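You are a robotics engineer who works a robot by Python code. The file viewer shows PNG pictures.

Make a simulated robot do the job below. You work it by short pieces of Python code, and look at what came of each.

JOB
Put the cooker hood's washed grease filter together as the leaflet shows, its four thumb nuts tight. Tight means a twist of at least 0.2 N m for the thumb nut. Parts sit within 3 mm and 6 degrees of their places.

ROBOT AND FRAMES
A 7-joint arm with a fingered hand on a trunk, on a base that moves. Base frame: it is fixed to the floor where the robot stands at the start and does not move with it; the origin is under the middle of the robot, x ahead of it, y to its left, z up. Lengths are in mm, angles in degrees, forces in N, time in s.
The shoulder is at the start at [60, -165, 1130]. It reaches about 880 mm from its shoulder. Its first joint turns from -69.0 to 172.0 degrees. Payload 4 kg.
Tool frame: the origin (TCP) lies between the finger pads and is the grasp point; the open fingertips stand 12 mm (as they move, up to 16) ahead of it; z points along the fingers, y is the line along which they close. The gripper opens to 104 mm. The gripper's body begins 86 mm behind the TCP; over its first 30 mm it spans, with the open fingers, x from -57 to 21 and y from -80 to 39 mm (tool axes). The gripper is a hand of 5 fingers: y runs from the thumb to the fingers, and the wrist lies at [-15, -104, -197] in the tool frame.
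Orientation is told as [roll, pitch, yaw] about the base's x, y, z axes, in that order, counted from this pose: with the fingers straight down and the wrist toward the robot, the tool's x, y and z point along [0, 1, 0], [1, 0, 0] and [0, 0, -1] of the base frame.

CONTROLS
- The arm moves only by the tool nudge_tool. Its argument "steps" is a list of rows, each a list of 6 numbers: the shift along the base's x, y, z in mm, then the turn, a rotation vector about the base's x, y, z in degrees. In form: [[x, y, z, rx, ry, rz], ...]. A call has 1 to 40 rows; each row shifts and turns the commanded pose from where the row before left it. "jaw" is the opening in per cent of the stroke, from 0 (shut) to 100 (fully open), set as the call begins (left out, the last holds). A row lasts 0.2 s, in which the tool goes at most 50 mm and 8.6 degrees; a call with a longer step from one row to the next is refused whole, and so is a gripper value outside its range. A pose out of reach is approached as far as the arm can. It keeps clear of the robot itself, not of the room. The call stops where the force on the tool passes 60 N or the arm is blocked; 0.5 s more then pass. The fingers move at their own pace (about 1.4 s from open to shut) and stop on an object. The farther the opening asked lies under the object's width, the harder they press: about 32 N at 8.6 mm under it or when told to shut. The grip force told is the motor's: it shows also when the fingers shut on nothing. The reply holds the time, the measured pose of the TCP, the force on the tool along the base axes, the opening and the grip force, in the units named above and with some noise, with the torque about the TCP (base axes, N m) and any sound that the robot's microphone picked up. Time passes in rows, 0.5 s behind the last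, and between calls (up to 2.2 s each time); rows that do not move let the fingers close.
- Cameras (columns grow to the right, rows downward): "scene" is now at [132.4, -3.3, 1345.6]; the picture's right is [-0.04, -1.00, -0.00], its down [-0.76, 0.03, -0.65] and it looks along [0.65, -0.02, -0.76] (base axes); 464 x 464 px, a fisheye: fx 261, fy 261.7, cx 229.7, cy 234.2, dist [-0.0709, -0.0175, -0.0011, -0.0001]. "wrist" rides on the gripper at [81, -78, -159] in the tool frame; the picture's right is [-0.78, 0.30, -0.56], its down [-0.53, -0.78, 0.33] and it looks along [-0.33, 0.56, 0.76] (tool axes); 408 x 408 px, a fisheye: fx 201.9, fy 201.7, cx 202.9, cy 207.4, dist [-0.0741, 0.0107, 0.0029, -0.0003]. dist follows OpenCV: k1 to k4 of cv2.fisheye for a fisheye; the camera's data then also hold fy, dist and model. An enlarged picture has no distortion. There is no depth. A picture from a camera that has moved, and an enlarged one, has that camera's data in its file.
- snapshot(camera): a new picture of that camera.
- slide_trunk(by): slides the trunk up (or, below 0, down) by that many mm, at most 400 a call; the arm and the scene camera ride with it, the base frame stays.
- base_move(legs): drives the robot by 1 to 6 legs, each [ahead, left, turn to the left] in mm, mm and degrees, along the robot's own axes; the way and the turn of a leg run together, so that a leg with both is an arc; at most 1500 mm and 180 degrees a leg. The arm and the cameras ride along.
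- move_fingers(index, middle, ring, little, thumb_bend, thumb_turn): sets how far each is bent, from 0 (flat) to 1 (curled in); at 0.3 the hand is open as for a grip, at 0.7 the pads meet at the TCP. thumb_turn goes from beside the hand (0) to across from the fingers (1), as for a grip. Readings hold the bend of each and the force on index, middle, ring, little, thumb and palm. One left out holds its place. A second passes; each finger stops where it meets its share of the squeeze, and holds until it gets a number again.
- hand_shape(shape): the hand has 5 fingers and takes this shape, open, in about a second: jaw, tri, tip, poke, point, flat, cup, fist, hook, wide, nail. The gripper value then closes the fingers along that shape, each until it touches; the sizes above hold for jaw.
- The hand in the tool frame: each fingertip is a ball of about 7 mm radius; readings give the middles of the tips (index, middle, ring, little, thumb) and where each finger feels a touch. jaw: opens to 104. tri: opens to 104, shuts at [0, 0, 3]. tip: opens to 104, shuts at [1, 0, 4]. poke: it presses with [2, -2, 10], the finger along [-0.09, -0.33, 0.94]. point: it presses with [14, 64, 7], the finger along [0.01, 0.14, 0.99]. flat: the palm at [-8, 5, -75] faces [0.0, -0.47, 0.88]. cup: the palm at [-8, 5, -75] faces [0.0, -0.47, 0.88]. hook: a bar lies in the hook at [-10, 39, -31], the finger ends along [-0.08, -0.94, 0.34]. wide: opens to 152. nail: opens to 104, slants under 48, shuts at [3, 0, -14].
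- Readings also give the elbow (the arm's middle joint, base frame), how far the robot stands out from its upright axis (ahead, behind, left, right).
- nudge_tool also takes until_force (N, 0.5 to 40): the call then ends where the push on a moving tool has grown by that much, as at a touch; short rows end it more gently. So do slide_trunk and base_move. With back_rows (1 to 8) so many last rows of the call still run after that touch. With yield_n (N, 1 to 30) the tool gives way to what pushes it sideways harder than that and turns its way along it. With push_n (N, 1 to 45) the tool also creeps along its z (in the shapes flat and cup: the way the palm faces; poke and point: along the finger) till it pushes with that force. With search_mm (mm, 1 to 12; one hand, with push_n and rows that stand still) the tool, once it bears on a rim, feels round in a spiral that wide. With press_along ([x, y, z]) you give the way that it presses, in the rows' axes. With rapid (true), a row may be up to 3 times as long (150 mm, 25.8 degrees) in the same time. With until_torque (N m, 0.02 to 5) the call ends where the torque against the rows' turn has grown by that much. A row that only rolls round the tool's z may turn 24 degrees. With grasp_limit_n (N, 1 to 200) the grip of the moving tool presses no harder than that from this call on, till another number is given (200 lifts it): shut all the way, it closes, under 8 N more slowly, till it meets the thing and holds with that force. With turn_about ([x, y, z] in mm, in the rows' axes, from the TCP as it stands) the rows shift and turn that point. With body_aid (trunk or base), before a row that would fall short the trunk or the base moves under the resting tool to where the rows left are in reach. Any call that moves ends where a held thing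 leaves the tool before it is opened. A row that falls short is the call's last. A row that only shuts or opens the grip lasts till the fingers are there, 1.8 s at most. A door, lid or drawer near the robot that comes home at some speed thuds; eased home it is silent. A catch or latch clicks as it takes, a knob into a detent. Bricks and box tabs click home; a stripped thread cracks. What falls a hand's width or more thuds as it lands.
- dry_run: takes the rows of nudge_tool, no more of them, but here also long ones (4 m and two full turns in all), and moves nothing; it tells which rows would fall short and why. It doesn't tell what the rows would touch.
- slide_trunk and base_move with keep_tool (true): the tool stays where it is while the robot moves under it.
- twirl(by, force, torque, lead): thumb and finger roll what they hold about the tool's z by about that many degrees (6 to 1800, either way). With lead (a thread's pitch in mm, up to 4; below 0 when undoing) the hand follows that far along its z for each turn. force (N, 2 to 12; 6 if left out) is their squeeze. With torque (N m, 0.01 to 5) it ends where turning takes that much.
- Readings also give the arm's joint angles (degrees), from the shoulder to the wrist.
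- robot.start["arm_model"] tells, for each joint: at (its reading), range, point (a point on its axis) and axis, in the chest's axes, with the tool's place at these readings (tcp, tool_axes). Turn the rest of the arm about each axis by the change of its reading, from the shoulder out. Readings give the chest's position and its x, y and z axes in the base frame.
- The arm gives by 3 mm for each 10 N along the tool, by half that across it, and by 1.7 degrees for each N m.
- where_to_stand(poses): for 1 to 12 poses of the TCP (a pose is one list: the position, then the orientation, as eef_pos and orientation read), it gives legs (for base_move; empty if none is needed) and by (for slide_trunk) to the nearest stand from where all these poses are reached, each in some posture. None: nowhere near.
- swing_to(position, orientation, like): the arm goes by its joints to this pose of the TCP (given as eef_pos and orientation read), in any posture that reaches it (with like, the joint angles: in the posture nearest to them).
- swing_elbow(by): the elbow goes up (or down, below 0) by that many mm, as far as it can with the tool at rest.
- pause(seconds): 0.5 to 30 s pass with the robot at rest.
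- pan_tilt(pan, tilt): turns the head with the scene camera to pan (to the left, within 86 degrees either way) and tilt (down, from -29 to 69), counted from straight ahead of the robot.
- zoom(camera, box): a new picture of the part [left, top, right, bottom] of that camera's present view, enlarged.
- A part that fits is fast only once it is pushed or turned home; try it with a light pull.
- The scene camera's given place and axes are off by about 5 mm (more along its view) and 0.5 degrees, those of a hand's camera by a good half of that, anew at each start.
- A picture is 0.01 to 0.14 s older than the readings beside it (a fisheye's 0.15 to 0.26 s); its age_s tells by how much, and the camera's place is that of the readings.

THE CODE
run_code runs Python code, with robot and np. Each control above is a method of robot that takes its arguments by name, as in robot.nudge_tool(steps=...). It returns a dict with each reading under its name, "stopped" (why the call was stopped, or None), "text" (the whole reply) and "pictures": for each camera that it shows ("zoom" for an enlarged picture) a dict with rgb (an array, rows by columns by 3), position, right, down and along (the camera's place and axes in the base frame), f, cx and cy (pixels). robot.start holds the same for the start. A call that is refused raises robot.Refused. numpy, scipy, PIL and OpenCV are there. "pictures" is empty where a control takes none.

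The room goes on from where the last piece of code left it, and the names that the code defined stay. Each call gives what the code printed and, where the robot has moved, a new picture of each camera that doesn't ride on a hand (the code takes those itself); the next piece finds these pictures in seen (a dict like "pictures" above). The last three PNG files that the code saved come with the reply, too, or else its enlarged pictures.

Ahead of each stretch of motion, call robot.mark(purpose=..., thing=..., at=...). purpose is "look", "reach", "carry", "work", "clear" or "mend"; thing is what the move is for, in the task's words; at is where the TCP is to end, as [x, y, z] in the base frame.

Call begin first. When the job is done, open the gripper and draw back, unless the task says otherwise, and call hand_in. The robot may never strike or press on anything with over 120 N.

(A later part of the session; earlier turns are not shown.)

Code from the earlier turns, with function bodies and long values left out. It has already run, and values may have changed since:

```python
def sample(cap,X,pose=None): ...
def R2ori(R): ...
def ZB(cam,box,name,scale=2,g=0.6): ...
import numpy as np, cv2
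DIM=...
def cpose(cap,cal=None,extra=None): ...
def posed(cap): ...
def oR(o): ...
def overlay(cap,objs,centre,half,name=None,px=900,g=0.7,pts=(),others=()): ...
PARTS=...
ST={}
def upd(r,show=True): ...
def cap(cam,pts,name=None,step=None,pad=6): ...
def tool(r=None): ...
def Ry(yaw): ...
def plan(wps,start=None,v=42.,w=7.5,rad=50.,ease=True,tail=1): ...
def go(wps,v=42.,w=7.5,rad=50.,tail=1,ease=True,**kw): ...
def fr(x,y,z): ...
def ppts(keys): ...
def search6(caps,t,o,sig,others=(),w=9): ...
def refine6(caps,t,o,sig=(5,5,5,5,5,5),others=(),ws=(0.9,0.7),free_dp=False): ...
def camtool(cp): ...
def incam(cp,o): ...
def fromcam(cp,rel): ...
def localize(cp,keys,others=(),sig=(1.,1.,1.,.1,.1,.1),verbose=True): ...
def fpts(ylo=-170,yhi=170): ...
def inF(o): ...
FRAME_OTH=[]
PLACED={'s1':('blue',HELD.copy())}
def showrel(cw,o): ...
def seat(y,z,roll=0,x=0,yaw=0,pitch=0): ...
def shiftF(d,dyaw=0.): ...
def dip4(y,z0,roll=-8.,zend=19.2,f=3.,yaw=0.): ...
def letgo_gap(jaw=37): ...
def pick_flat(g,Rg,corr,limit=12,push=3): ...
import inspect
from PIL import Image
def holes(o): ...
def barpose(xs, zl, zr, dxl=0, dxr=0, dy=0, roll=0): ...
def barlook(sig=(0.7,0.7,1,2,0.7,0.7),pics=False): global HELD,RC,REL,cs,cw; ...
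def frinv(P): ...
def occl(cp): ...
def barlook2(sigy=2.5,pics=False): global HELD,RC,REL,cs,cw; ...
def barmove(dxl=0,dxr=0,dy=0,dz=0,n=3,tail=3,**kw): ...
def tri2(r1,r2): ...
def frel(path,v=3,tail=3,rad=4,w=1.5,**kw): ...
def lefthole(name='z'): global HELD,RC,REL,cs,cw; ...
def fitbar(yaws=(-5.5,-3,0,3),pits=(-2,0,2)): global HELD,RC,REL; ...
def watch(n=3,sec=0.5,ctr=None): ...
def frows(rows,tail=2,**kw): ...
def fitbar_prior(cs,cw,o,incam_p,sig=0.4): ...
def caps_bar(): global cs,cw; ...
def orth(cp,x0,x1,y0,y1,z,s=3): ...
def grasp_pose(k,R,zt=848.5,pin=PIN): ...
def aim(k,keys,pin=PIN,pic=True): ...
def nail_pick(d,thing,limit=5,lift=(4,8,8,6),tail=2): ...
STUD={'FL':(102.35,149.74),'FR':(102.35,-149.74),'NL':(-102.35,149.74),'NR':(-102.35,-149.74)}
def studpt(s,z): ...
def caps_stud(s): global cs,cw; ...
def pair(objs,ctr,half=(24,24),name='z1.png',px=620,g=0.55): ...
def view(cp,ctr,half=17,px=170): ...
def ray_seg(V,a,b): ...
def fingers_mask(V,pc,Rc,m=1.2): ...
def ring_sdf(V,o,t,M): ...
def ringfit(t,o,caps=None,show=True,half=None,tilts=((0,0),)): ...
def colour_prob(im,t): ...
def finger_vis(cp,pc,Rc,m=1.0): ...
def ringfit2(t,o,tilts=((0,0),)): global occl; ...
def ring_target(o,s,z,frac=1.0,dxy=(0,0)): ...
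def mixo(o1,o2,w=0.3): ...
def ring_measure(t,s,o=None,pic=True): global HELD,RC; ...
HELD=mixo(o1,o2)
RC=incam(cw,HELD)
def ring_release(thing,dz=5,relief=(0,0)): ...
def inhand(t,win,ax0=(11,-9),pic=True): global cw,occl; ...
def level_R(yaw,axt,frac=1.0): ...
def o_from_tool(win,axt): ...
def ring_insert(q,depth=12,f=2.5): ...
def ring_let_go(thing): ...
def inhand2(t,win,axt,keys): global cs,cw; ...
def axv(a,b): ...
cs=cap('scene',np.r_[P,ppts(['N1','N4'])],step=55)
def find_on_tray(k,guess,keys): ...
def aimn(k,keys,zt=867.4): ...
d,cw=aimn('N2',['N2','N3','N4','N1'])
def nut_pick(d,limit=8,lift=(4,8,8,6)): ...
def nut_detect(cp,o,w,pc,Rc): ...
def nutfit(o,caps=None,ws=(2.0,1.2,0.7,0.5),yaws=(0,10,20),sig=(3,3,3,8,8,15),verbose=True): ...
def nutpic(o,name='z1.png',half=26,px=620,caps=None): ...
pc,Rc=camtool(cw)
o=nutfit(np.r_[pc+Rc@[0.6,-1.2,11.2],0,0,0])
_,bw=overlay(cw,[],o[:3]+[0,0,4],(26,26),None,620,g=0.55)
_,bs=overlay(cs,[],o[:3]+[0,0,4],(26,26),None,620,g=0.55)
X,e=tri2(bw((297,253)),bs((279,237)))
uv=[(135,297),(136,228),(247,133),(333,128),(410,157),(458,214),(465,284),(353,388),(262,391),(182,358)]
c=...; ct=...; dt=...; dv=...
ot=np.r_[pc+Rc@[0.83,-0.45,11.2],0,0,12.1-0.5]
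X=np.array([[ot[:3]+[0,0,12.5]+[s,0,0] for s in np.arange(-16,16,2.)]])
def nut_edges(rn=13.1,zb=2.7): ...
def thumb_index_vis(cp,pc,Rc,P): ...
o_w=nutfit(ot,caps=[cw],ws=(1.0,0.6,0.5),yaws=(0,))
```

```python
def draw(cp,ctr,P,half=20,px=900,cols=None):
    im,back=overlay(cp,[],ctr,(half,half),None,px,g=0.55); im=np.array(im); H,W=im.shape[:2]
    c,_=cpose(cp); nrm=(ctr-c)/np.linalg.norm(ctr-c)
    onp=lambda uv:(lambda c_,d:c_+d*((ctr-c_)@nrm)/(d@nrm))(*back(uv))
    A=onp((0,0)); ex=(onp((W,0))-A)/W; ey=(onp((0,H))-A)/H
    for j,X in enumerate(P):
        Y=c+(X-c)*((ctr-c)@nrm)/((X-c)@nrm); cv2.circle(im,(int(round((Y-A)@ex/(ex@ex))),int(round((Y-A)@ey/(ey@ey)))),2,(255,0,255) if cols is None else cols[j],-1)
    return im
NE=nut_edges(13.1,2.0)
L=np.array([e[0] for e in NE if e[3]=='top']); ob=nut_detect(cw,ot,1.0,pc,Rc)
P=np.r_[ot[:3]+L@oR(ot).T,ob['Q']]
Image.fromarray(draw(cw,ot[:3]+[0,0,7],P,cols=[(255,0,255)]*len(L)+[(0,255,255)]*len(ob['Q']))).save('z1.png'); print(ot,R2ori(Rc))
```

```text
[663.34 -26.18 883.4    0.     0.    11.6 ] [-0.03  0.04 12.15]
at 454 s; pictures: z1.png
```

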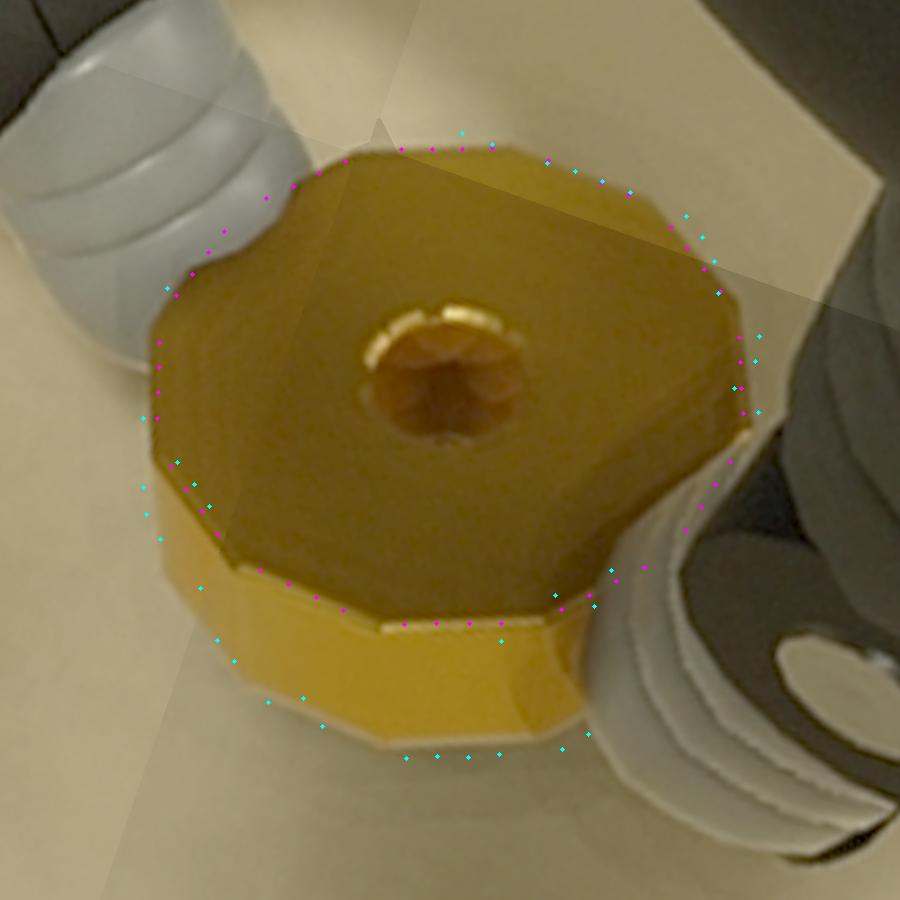

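```python
sample0=sample
def nut_detect(cp,o,w,pc,Rc):
    from scipy.ndimage import gaussian_filter1d
    pose=cpose(cp); c=pose[0]; Ro=oR(o); L=np.array([e[0] for e in NE]); P=o[:3]+L@Ro.T; T=np.array([e[1] for e in NE])@Ro.T; N=np.array([e[2] for e in NE])@Ro.T
    kind=np.array([e[3] for e in NE]); D=P-c; D/=np.linalg.norm(D,axis=1,keepdims=True); f=(N*D).sum(1)
    fh=f/np.linalg.norm(D-np.outer(D@Ro[:,2],Ro[:,2]),axis=1)
    use=(kind=='top')|((kind=='bot')&(fh<-0.25))|((kind=='vert')&(np.abs(fh)<0.2))
    use&=thumb_index_vis(cp,pc,Rc,P)
    n=np.cross(T,D); n/=np.linalg.norm(n,axis=1,keepdims=True)
    s=np.arange(-w-.6,w+.61,0.06); X=P[use][:,None]+n[use][:,None]*s[None,:,None]
    col=np.asarray(sample(cp,X,pose),float)
    sg=0.14/0.06 if cp['cam']=='wrist' else 0.25/0.06
    g=gaussian_filter1d(col,sg,axis=1,order=1,mode='nearest'); gm=np.linalg.norm(g,axis=2)/0.06
    gm2=gm*np.exp(-0.5*(s/(1.3*w))**2); gm2[:,np.abs(s)>w]=0
    k=gm2.argmax(1); val=gm[np.arange(len(k)),k]; good=(val>12)&(np.abs(s[k])<w-0.07)
    Q=P[use]+n[use]*s[k][:,None]
    return dict(L=L[use][good],Q=Q[good],c=c,T=T[use][good],n=n[use][good],tot=use.sum(),wt=1 if cp['cam']=='wrist' else 0.7)
for zb in(1.5,2.2,2.8,3.4):
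    NE=nut_edges(13.15,zb); ob=nut_detect(cw,ot,1.0,pc,Rc); P=ot[:3]+ob['L']@oR(ot).T; rr=((ob['Q']-P)*ob['n']).sum(1)
    print(zb,len(P),ob['tot'],'bot',np.round(np.median(rr[ob['L'][:,2]<3.5]),2),'top',np.round(np.median(rr[ob['L'][:,2]>12]),2))
NE=nut_edges(13.15,2.8)
o_w=nutfit(np.r_[pc+Rc@[0,0.5,11.2],0,0,0],caps=[cw],sig=(2,2,.5,8,8,15)); nutpic(o_w,caps=[cw])
o=nutfit(np.r_[pc+Rc@[0,0.5,11.2],0,0,0])
```

```text
Traceback (most recent call last):
  File "code206", line 19, in <module>
    NE=nut_edges(13.15,zb); ob=nut_detect(cw,ot,1.0,pc,Rc); P=ot[:3]+ob['L']@oR(ot).T; rr=((ob['Q']-P)*ob['n']).sum(1)
                               ~~~~~~~~~~^^^^^^^^^^^^^^^^^
  File "code206", line 11, in nut_detect
    col=np.asarray(sample(cp,X,pose),float)
                   ~~~~~~^^^^^^^^^^^
  File "code5", line 27, in sample
    if pose is not None: q.update(pose)
                         ~~~~~~~~^^^^^^
ValueError: dictionary update sequence element #0 has length 3; 2 is required
at 454 s; pictures: none, as the robot has not moved
```

```python
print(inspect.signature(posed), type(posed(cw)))
def sample(cp,X,pose=None):
    return sample0(cp,X,posed(cp) if isinstance(pose,tuple) else pose)
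for zb in(1.5,2.2,2.8,3.4):
    NE=nut_edges(13.15,zb); ob=nut_detect(cw,ot,1.0,pc,Rc); P=ot[:3]+ob['L']@oR(ot).T; rr=((ob['Q']-P)*ob['n']).sum(1)
    print(zb,len(P),ob['tot'],'bot',np.round(np.median(rr[ob['L'][:,2]<3.5]),2),'top',np.round(np.median(rr[ob['L'][:,2]>12]),2))
NE=nut_edges(13.15,2.8)
o_w=nutfit(np.r_[pc+Rc@[0,0.5,11.2],0,0,0],caps=[cw],sig=(2,2,.5,8,8,15)); nutpic(o_w,caps=[cw])
o=nutfit(np.r_[pc+Rc@[0,0.5,11.2],0,0,0])
```

```text
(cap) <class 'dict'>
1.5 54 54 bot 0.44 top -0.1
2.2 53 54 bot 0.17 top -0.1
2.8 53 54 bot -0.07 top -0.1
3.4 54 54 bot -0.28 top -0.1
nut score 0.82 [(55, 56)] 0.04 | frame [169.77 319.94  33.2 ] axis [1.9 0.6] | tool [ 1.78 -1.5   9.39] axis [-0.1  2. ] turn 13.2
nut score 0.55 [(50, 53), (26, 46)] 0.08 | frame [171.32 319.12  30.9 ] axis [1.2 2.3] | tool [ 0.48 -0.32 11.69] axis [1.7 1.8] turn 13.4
at 454 s; pictures: z1.png
```

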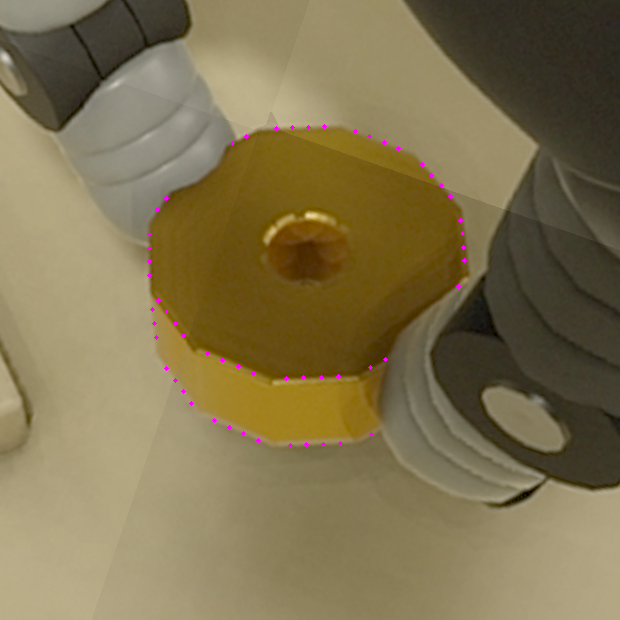

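```python
NE=nut_edges(13.27,2.6)
NIN=np.array([0.8,-0.4,11.2])
p,R=tool(); Rp=Ry(33); h=studpt('FL',57.0)-Rp@NIN+np.array([-0.6,-1.5,0])
wps=[(p+[-12,-20,45],R,20),(h+[15,28,24],Ry(30),18),(h,Rp)]
txt=robot.dry_run(steps=plan(wps+[(h-[0,0,20],Rp)],tail=0))['text']; print(txt[:100])
robot.mark(purpose='carry',thing='thumb nut',at=np.round(h-[0,0,6],1).tolist())
r=go(wps,v=30,tail=3); print(r['fingertips'][0],r['fingertips'][4],r.get('touch'))
def nut_measure(s,o=None,pic=True,yaws=(0,10,20)):
    global HELD,RC
    caps_stud(s); pc,Rc=camtool(cw)
    if o is None: o=np.r_[pc+Rc@NIN,0,0,0]
    elif isinstance(o,str): o=fromcam(cw,RC); yaws=(0,)
    HELD=nutfit(o,yaws=yaws); RC=incam(cw,HELD)
    q=inF(HELD)[:3]-np.r_[STUD[s],0]; print('off stud (dx,dy) and z',q)
    if pic: nutpic(HELD)
    return q
q=nut_measure('FL')
```

```text
every row is in reach
fingertips at the last pose, as now bent (base frame): [[586.0, -178.0, 895.0]
t 456.5 stop: None | pos [572.7, -189.2, 917.9] [0.0, -0.1, 33.2] F [-0.5, -0.7, 0.0] T [0.03, -0.01, -0.01] gap 20.8 7.5 ff [6.4, 0.0, 0.0, 0.0, 6.4, 0.1] q [ 69.  88. -76.  99. 110. -51. -39.]
    {'mean force': [-0.12, -0.22, -0.21], 'touch': [[0.1, 12.0, 4.8], None, None, None, [0.8, -13.8, 3.5]], "joints allow a turn about the tool's z of": [180.0, -150.0]}
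[1.4, 15.6, 4.1] [-0.2, -19.6, 3.4] [[0.1, 12.0, 4.8], None, None, None, [0.8, -13.8, 3.5]]
loc wrist shift [ 0.86  1.76 -0.12] rot [-0.05  0.05  0.08] n 124 / 134 med 0.09
loc scene shift [ 0.86  0.06 -0.65] rot [0.03 0.05 0.05] n 346 / 394 med 0.1
nut score 0.84 [(51, 51), (55, 56)] 0.06 | frame [101.33 148.83  54.95] axis [ 0.8 -0.2] | tool [ 1.08 -0.86 11.24] axis [-0.7  0.5] turn 3.3
off stud (dx,dy) and z [-1.02 -0.91 54.95]
at 457 s; pictures: scene, z1.png
```

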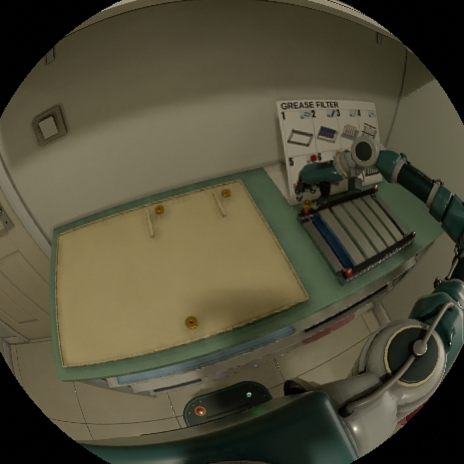

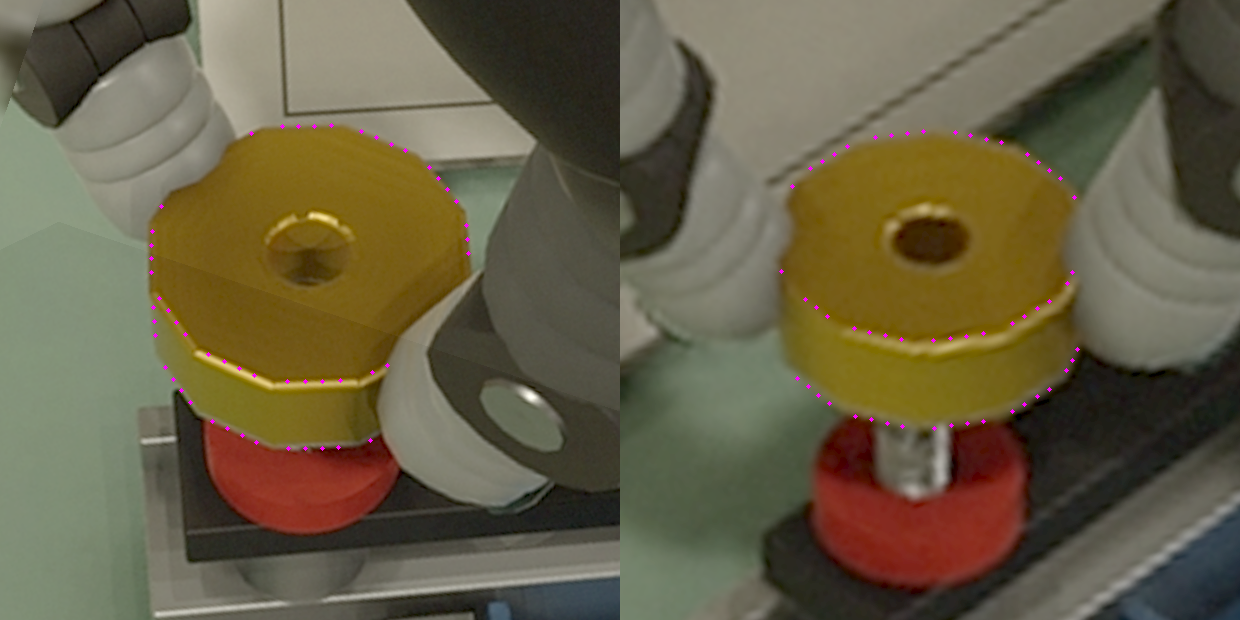

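```python
rows=[(-q[0],-q[1],-0.3),(0,0,-1)]+[(0,0,-1.2)]*10
r=frows(rows,tail=0,until_force=2.5); print(r['fingertips'][0],r['fingertips'][4],r.get('touch')); print(r['text'][-300:])
r=upd(robot.pause(seconds=0.5))
q=nut_measure('FL','prev')
```

```text
t 459.7 stop: stopped in row 12: the force on the tool changed by as much as was asked; the commanded pose now lies on the row's line, as far along as the tool got | pos [573.8, -187.4, 907.7] [0.0, -0.1, 33.2] F [-1.8, -0.6, 0.0] T [-0.01, 0.03, 0.02] gap 21.4 7.6 ff [6.3, 0.0, 0.0, 0.1, 7.9, 0.0] q [ 68.  88. -77.  99. 110. -50. -39.]
    {'touch': [[-0.4, 11.7, 4.0], None, None, None, [0.9, -13.9, 1.9]], "joints allow a turn about the tool's z of": [180.0, -150.0], 'stopped in row 12': "the force on the tool changed by as much as was asked; the commanded pose now lies on the row's line, as far along as the tool got"}
[-0.5, 16.3, 4.0] [1.2, -19.8, 3.8] [[-0.4, 11.7, 4.0], None, None, None, [0.9, -13.9, 1.9]]
ition: [148.5, 253.4, 1168.1]
chest axes: [[0.9923, -0.1238, -0.0011], [0.1238, 0.9923, 0.0042], [0.0006, -0.0043, 1.0]]
head pan, tilt: [-21.9, 51.9]
stopped in row 12: the force on the tool changed by as much as was asked; the commanded pose now lies on the row's line, as far along as the tool got
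t 460.2 stop: None | pos [573.8, -187.4, 907.7] [0.0, -0.1, 33.2] F [-1.6, -0.9, 0.2] T [-0.05, 0.02, 0.01] gap 21.4 7.8 ff [6.3, 0.0, 0.0, 0.0, 7.9, 0.0] q [ 68.  88. -77.  99. 110. -50. -39.]
    {'mean force': [-1.93, -0.71, 0.62], 'touch': [[0.2, 10.9, 3.7], None, None, None, [0.8, -14.3, 2.0]]}
loc wrist shift [ 1.3   0.46 -0.2 ] rot [-0.04  0.04  0.08] n 109 / 119 med 0.09
loc scene shift [ 1.48 -0.   -0.78] rot [-0.02  0.09  0.03] n 340 / 394 med 0.1
nut score 0.83 [(50, 50), (53, 56)] 0.05 | frame [102.61 149.71  44.21] axis [ 0.5 -0.2] | tool [ 1.06 -1.27 11.14] axis [-0.5  0.3] turn 2.9
off stud (dx,dy) and z [ 0.26 -0.03 44.21]
at 460 s; pictures: scene, z1.png
```

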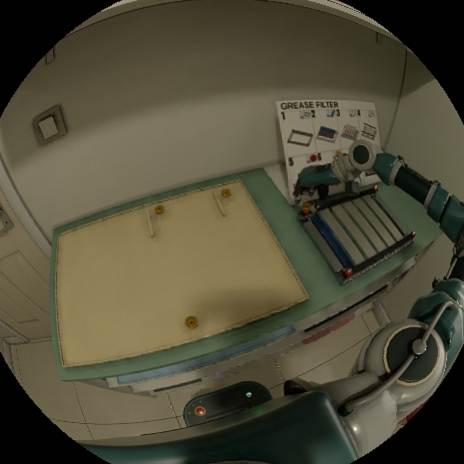

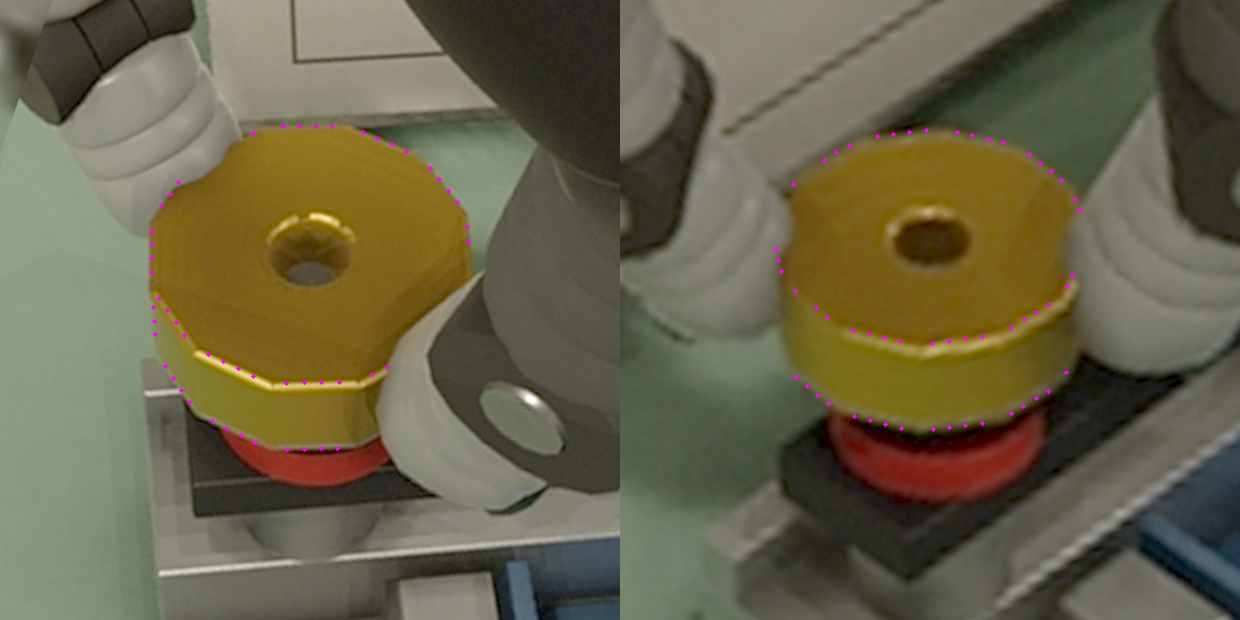

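```python
r=upd(robot.nudge_tool(steps=[[-0.6,-0.25,-0.3,0,0,0]]+[[0,0,-0.8,0,0,0]]*9,until_force=4)); print(r['fingertips'][0],r['fingertips'][4],r.get('touch'))
r=upd(robot.pause(seconds=0.5))
q=nut_measure('FL','prev')
```

```text
t 461.8 stop: stopped in row 6: the force on the tool changed by as much as was asked; the commanded pose now lies on the row's line, as far along as the tool got | pos [573.7, -187.5, 907.4] [0.0, -0.1, 33.2] F [-1.7, 0.3, 1.3] T [-0.01, 0.0, -0.03] gap 21.8 8.1 ff [6.6, 0.0, 0.0, 0.1, 8.0, 0.1] q [ 67.  88. -77.  98. 110. -50. -39.]
    {'touch': [[-0.2, 10.5, 4.6], None, None, None, [2.0, -13.6, 3.9]], "joints allow a turn about the tool's z of": [180.0, -150.0], 'stopped in row 6': "the force on the tool changed by as much as was asked; the commanded pose now lies on the row's line, as far along as the tool got"}
[-0.5, 16.3, 4.0] [1.2, -19.8, 3.8] [[-0.2, 10.5, 4.6], None, None, None, [2.0, -13.6, 3.9]]
t 462.4 stop: None | pos [573.8, -187.5, 907.4] [0.0, -0.1, 33.2] F [-2.9, -0.8, 2.3] T [0.01, -0.02, -0.01] gap 21.8 8.4 ff [6.8, 0.1, 0.1, 0.0, 7.9, 0.1] q [ 67.  88. -77.  99. 110. -50. -39.]
    {'mean force': [-1.73, -0.41, 1.26], 'touch': [[-0.4, 11.4, 3.4], None, None, None, [1.4, -14.0, 3.3]]}
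loc wrist shift [ 1.37  0.51 -0.18] rot [-0.04  0.04  0.08] n 109 / 119 med 0.08
loc scene shift [ 1.1   0.07 -0.67] rot [0.   0.06 0.03] n 341 / 394 med 0.1
nut score 0.87 [(51, 52), (56, 57)] 0.04 | frame [102.45 149.74  44.38] axis [ 0.7 -0.1] | tool [ 1.16 -1.27 10.59] axis [-0.5  0.5] turn 2.8
off stud (dx,dy) and z [ 0.1  -0.   44.38]
at 462 s; pictures: scene, z1.png
```

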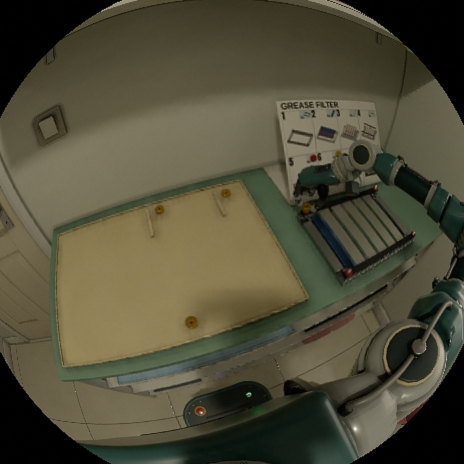

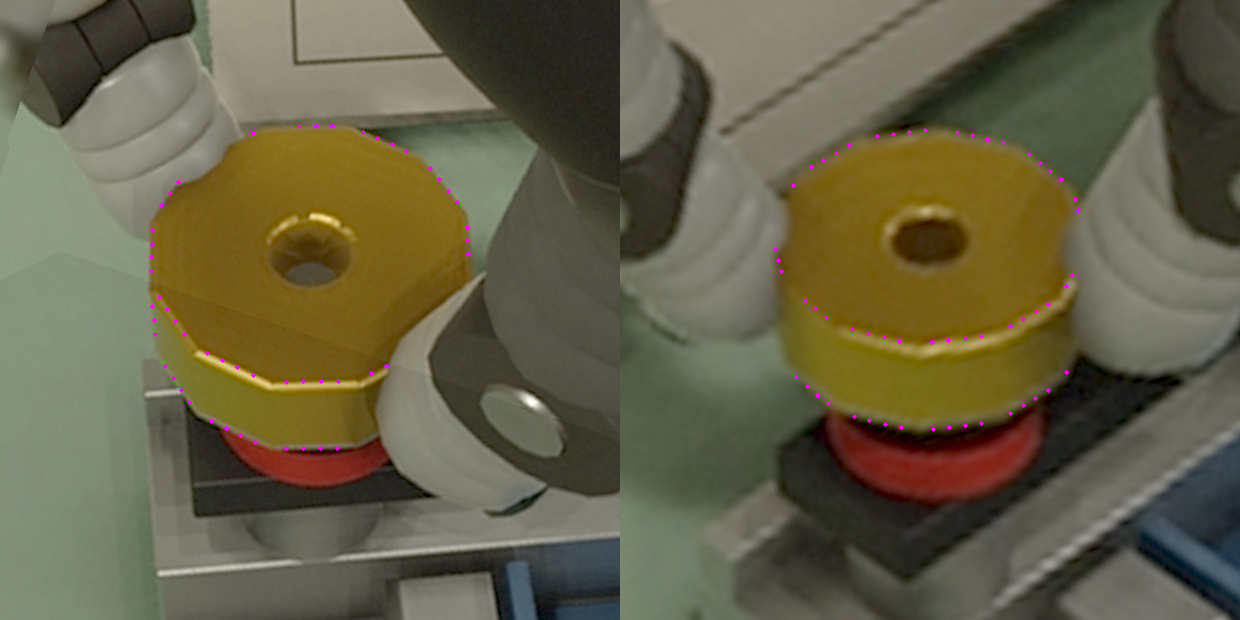

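```python
robot.mark(purpose='work',thing='thumb nut',at=np.round(tool()[0]-[0,0,6],1).tolist())
r=robot.twirl(by=360,lead=1.0,torque=0.25); upd(r); print(r['text'])
q=nut_measure('FL',np.r_[HELD[:3]-[0,0,1],0,0,0])
```

```text
t 482.9 stop: None | pos [574.1, -187.5, 906.1] [0.0, -0.1, 33.1] F [0.4, 0.7, 0.0] T [-0.01, -0.01, -0.01] gap 30.4 0.0 ff [0.1, 0.1, 0.0, 0.0, 0.0, 0.0] q [ 67.  88. -77.  99. 110. -49. -39.]
    {'fingers rolled': 358.0, 'strokes': 10}
t: 482.9
eef_pos: [574.1, -187.5, 906.1]
orientation: [0.0, -0.1, 33.1]
contact_force: [0.4, 0.7, 0.0]
ft_torque: [-0.01, -0.01, -0.01]
finger_gap: 30.4
finger_force: 0.0
shape: tip
bend: [0.61, 0.96, 0.97, 0.99, 0.6, 1.0]
finger forces: [0.1, 0.1, 0.0, 0.0, 0.0, 0.0]
fingertips: [[6.9, 18.5, 4.6], [-8.0, -2.4, -50.8], [-25.1, -4.8, -59.1], [-36.8, -5.6, -65.1], [-5.3, -21.9, 2.2]]
joint angles: [67.2, 87.7, -76.9, 98.7, 110.2, -49.3, -39.3]
elbow: [177.3, -254.5, 1158.0]
trunk travel left (down, up): [-663.0, 247.0]
robot x, y, heading: [145.2, 254.4, -7.0]
stands out: [535.0, 240.0, 240.0, 566.0]
chest position: [149.0, 253.4, 1168.1]
chest axes: [[0.9923, -0.1237, -0.0015], [0.1238, 0.9923, 0.0041], [0.001, -0.0043, 1.0]]
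head pan, tilt: [-21.9, 51.9]
fingers rolled: 358.0
strokes: 10
loc wrist shift [2.29 2.05 0.18] rot [-0.04  0.06  0.1 ] n 111 / 124 med 0.12
loc scene shift [ 1.26  0.1  -0.78] rot [-0.    0.08  0.03] n 344 / 394 med 0.11
nut score 0.8 [(69, 70), (70, 71)] 0.06 | frame [102.44 149.68  43.2 ] axis [0.7 0.2] | tool [ 1.   -0.92 10.78] axis [-0.3  0.8] turn 17.4
off stud (dx,dy) and z [ 0.09 -0.06 43.2 ]
at 483 s; pictures: scene, z1.png
```

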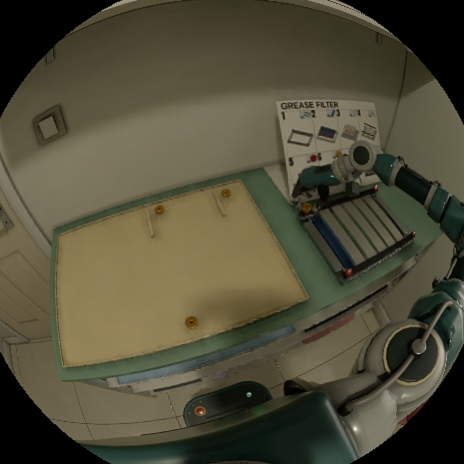

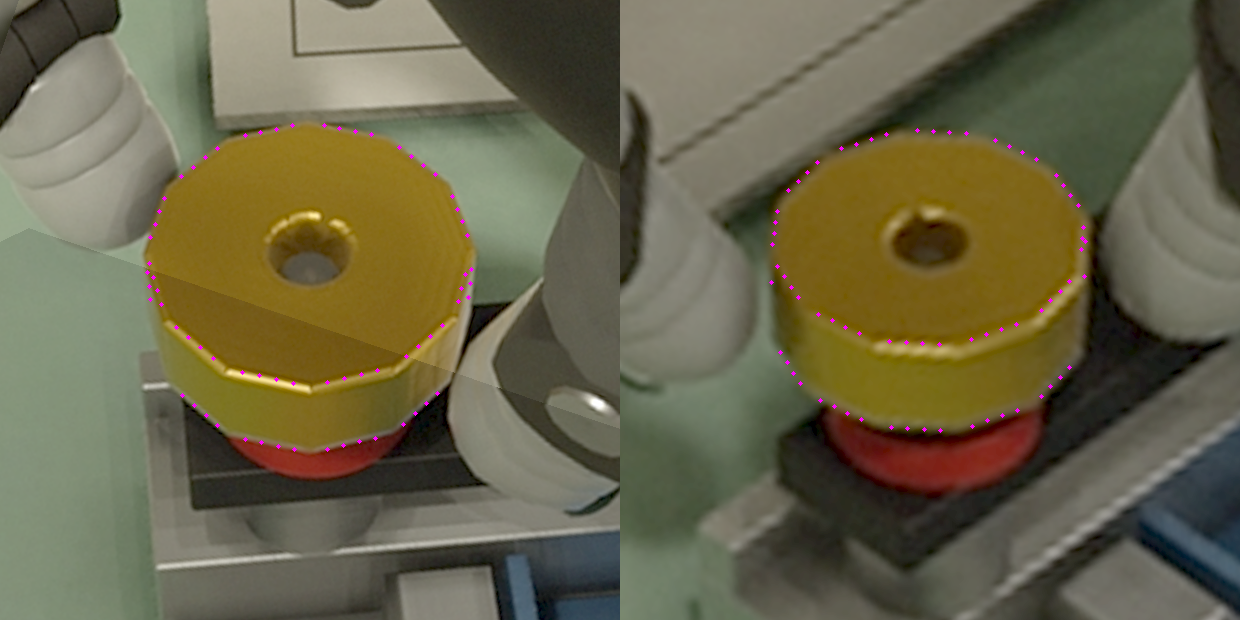

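```python
def tw(by,lead=1.0,torque=0.3,**kw):
    r=robot.twirl(by=by,lead=lead,torque=torque,**kw); upd(r)
    print([l for l in r['text'].split('\n') if l.split(':')[0] not in('t','eef_pos','orientation','contact_force','ft_torque','finger_gap','finger_force','shape','bend','finger forces','fingertips','joint angles','elbow','trunk travel left (down, up)','robot x, y, heading','stands out','chest position','chest axes','head pan, tilt')])
    return r
r=tw(1080,1.1)
q=nut_measure('FL',np.r_[HELD[:3]-[0,0,3.3],0,0,0])
```

```text
t 542.0 stop: None | pos [561.4, -189.8, 903.4] [0.1, -0.1, -109.0] F [0.2, 0.5, 0.0] T [0.01, -0.02, 0.02] gap 32.7 0.0 ff [0.0, 0.0, 0.0, 0.0, 0.1, 0.0] q [  70.   66.  -77.  105.   56. -116.  135.]
    {'mean force': [-0.83, 0.73, -0.3], 'fingers rolled': 1080.0, 'strokes': 24}
['mean force: [-0.83, 0.73, -0.3]', 'fingers rolled: 1080.0', 'strokes: 24']
loc wrist shift [ 2.96  1.64 -1.5 ] rot [-0.01  0.01  0.01] n 82 / 115 med 0.28
loc scene shift [-0.83 -0.02 -0.25] rot [-0.13  0.16 -0.02] n 151 / 251 med 0.31
nut score 0.29 [(22, 71), (33, 52)] 0.11 | frame [104.   149.08  42.35] axis [-5.5  3.9] | tool [10.26 -5.11  6.7 ] axis [-6.1 -2.7] turn 28.1
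off stud (dx,dy) and z [ 1.65 -0.66 42.35]
at 542 s; pictures: scene, z1.png
```

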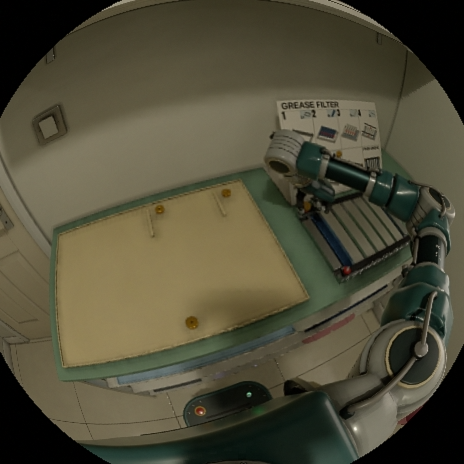

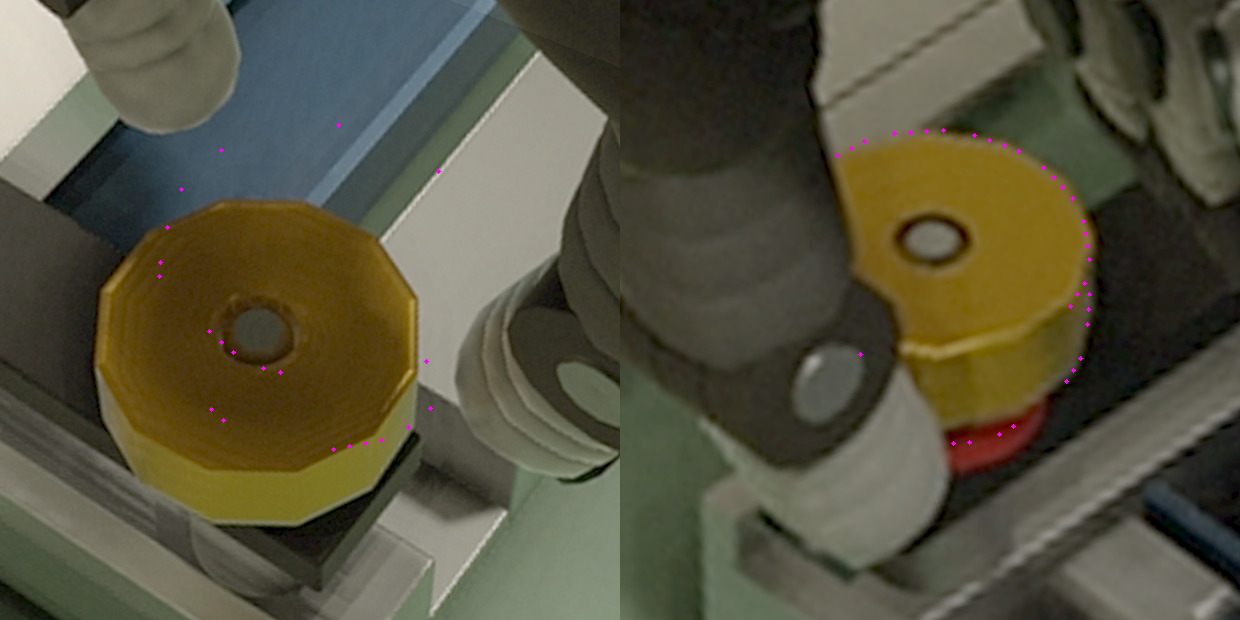

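```python
print(ST['fingertips'],ST['joint angles'])
ZB('scene',[270,150,430,300],'z1.png',2,g=0.55)
ZB('wrist',[60,80,340,340],'z2.png',2,g=0.55)
```

```text
[[-0.1, 23.1, 4.1], [-8.5, -3.4, -47.1], [-25.2, -6.4, -55.9], [-37.4, -7.5, -61.8], [-0.2, -24.4, 3.1]] [70.3, 66.0, -76.6, 105.4, 55.7, -115.5, 135.3]
at 542 s; pictures: z1.png, z2.png
```

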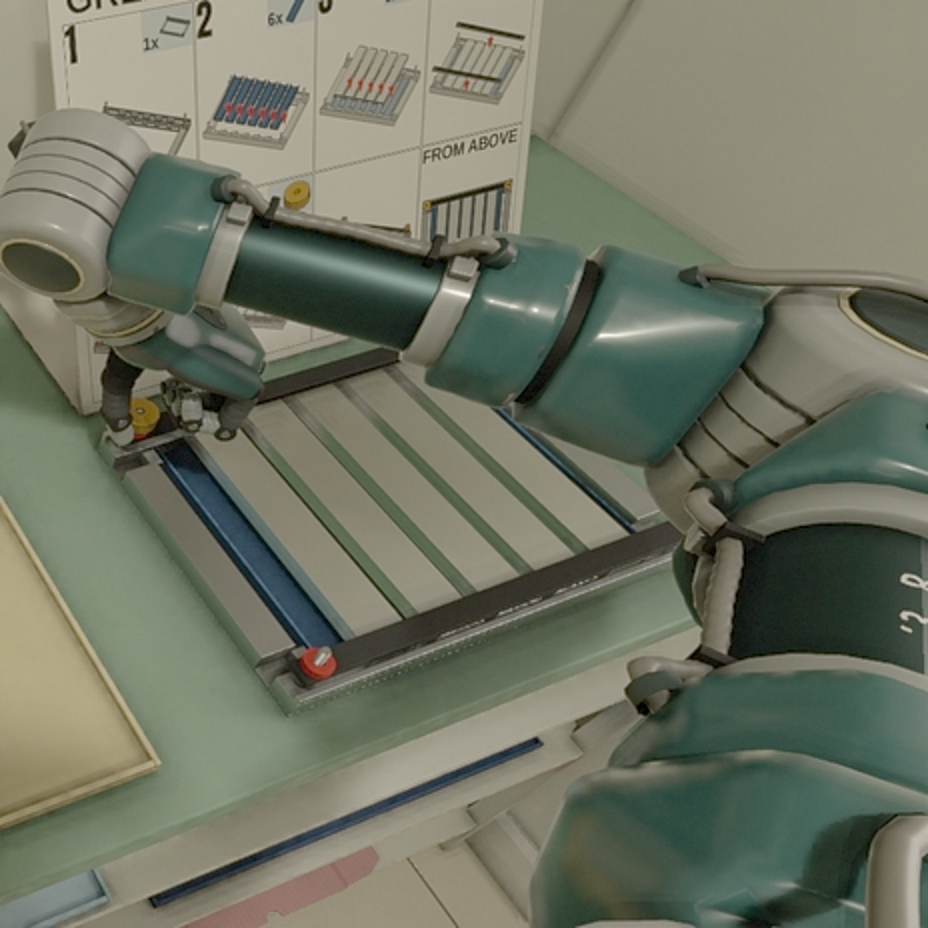

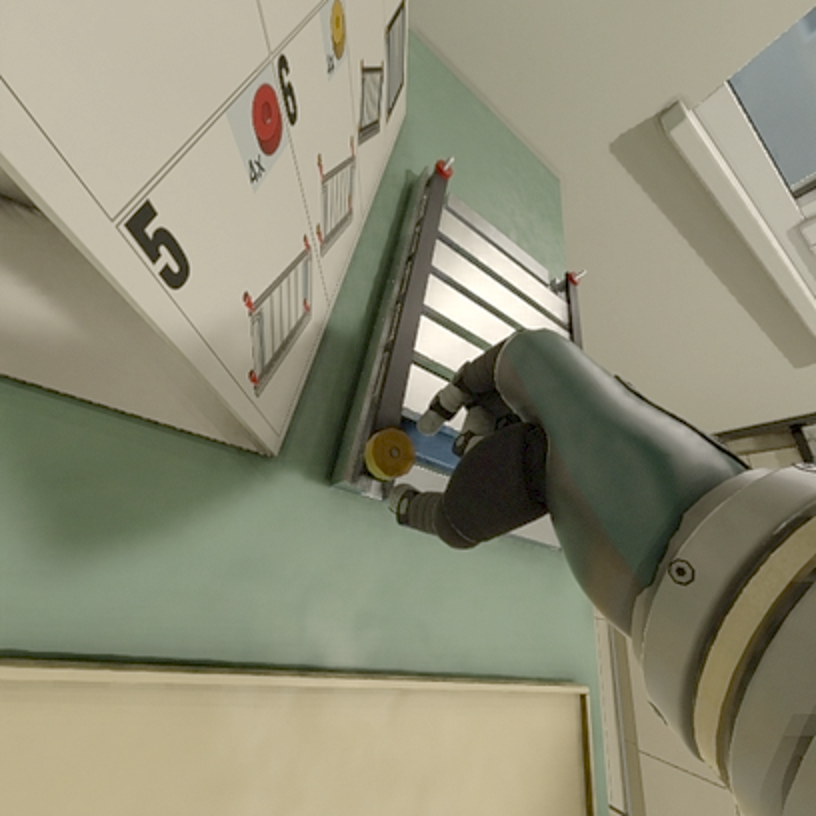

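```python
F0=PARTS['F'][1].copy()
cs=cap('scene',np.r_[fpts(-170,170),ppts(['N1','N3','N4']),[studpt('FL',45)]],step=55); localize(cs,['N1','N3','N4'])
res=search6([cs],'frame',F0,(4,4,.01,.01,.01,1.5),others=FRAME_OTH,w=10); print(res)
res=refine6([cs],'frame',res[0],sig=(4,4,.01,.01,.01,2),others=FRAME_OTH); print(res,F0)
overlay(cs,[('frame',res[0])],fr(0,60,20),(150,130),'z1.png',1100,others=FRAME_OTH)
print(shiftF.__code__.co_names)
```

```text
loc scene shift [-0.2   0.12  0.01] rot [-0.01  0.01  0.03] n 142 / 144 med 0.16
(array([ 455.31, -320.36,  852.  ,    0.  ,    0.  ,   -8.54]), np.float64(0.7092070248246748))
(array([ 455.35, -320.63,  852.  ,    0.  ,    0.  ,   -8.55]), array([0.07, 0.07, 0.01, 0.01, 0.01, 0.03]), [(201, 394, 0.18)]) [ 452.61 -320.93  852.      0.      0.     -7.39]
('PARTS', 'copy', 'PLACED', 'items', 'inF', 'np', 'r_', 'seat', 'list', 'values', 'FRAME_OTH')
at 542 s; pictures: z1.png
```

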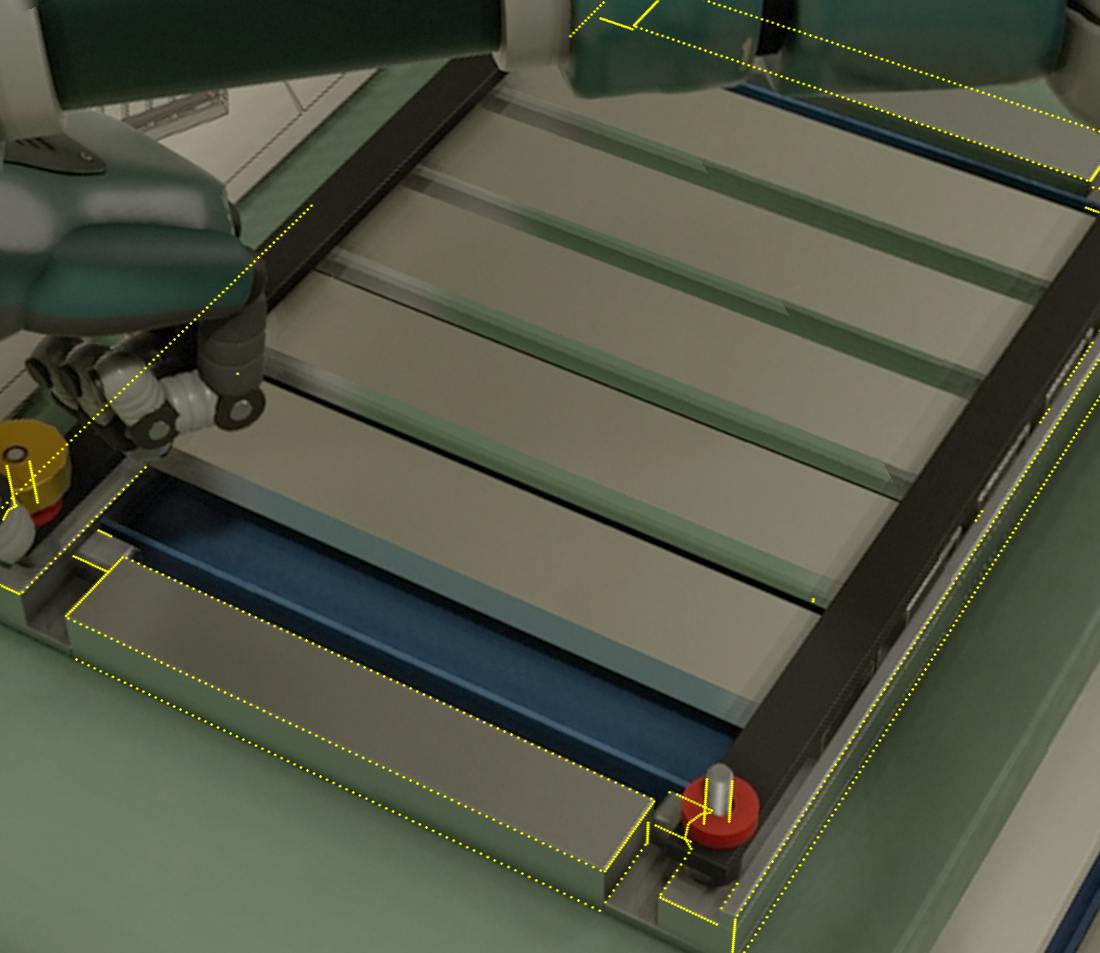

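```python
def setF(Fn):
    global FRAME_OTH
    rel=[(t,inF(o)) for t,o in FRAME_OTH]; relP={k:(v[0],inF(v[1])) for k,v in PLACED.items()}
    PARTS['F']=('frame',np.array(Fn,float))
    back=lambda q: seat(q[1],q[2],roll=q[3],x=q[0],yaw=q[5],pitch=q[4])
    FRAME_OTH[:]=[(t,back(q)) for t,q in rel]
    for k,(t,q) in relP.items(): PLACED[k]=(t,back(q))
setF(res[0])
res=refine6([cs],'frame',PARTS['F'][1],sig=(4,4,.01,.01,.01,2),others=FRAME_OTH); print(res); setF(res[0])
P=np.r_[fpts(20,170),[studpt('FL',45)+[a,b,0] for a in(-15,15) for b in(-15,15)]]
cw=cap('wrist',np.r_[P,fpts(-170,170)],step=65); localize(cw,['F'],others=FRAME_OTH,sig=(2,2,2,.1,.1,.1)); localize(cs,['F'],others=FRAME_OTH)
print(camtool(cw)[0],tool()[0])
HELD=nutfit(np.r_[studpt('FL',40.3),0,0,0]); nutpic(HELD)
```

```text
(array([ 455.37, -320.66,  852.  ,    0.  ,    0.  ,   -8.54]), array([0.06, 0.07, 0.01, 0.01, 0.01, 0.03]), [(225, 391, 0.15)])
loc wrist shift [1.31 1.92 0.73] rot [-0.1   0.04  0.01] n 249 / 273 med 0.08
loc scene shift [ 0.07  0.   -0.6 ] rot [-0.02  0.04  0.02] n 225 / 249 med 0.13
[ 561.77 -187.37  903.25] [ 561.4 -189.8  903.4]
nut score 0.68 [(72, 74), (39, 46)] 0.08 | frame [102.2  149.64  39.95] axis [1.5 1.6] | tool [16.11 -5.06 11.31] axis [ 1.2 -1.8] turn 9.4
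at 542 s; pictures: z1.png
```

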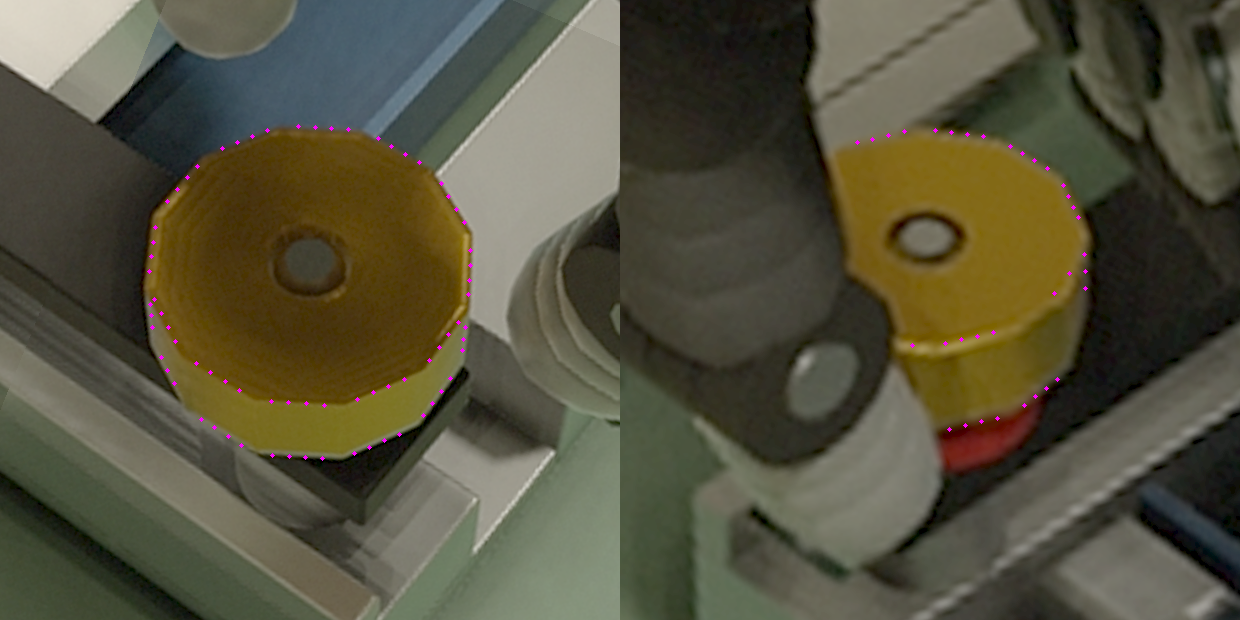

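```python
p,R=tool(); pc,Rc=camtool(cw); corr=p-pc; print(corr)
TC=np.array([0.6,-1.0,11.0])
N=HELD[:3].copy()
def around(yaw,cr): Rr=Ry(yaw); return N-Rr@TC+cr,Rr
c1=np.array([-1.5,-1.6,0])
wps=[around(y,corr+(c1-corr)*(y+109)/142)+(3,) for y in(-97,-65,-30,0)]+[around(33,c1)]
rows=plan(wps,v=6,w=8,tail=3); print(len(rows),robot.dry_run(steps=rows)['text'][:60])
robot.mark(purpose='mend',thing='thumb nut',at=np.round(wps[-1][0],1).tolist())
r=upd(robot.nudge_tool(steps=rows,jaw=38)); print(r['fingertips'])
def nut_on(s,z=None,pic=True):
    global HELD
    caps_stud(s); HELD=nutfit(np.r_[studpt(s,inF(HELD)[2] if z is None else z),0,0,0])
    if pic: nutpic(HELD)
    pc,Rc=camtool(cw); d=HELD[:3]-Rc@TC-pc; print('hand to go',d); return d
d=nut_on('FL')
```

```text
[-0.37 -2.43  0.15]
24 every row is in reach
fingertips at the last pose, as now be
t 546.9 stop: None | pos [578.8, -189.7, 901.8] [0.3, 0.0, 32.9] F [-1.0, 0.7, 0.7] T [0.0, 0.03, 0.04] gap 38.8 0.1 ff [0.0, 0.1, 0.0, 0.0, 0.1, 0.0] q [ 64.  87. -74.  98. 110. -50. -39.]
    {'mean force': [0.29, 0.03, 0.29], "joints allow a turn about the tool's z of": [180.0, -150.0]}
[[-0.4, 26.9, 3.7], [-8.8, -4.7, -47.6], [-25.2, -6.4, -55.9], [-37.4, -7.5, -61.8], [0.4, -27.9, 2.5]]
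loc wrist shift [-0.03  1.31 -0.5 ] rot [-0.01  0.01  0.04] n 105 / 117 med 0.09
loc scene shift [ 0.14 -0.01 -0.91] rot [-0.06  0.06 -0.06] n 330 / 386 med 0.1
nut score 0.74 [(70, 71), (73, 74)] 0.08 | frame [102.47 149.59  39.87] axis [0.8 0.6] | tool [-0.52 -0.26 11.09] axis [0.1 1. ] turn 9.7
hand to go [ 1.22 -0.54 -0.09]
at 547 s; pictures: scene, z1.png
```

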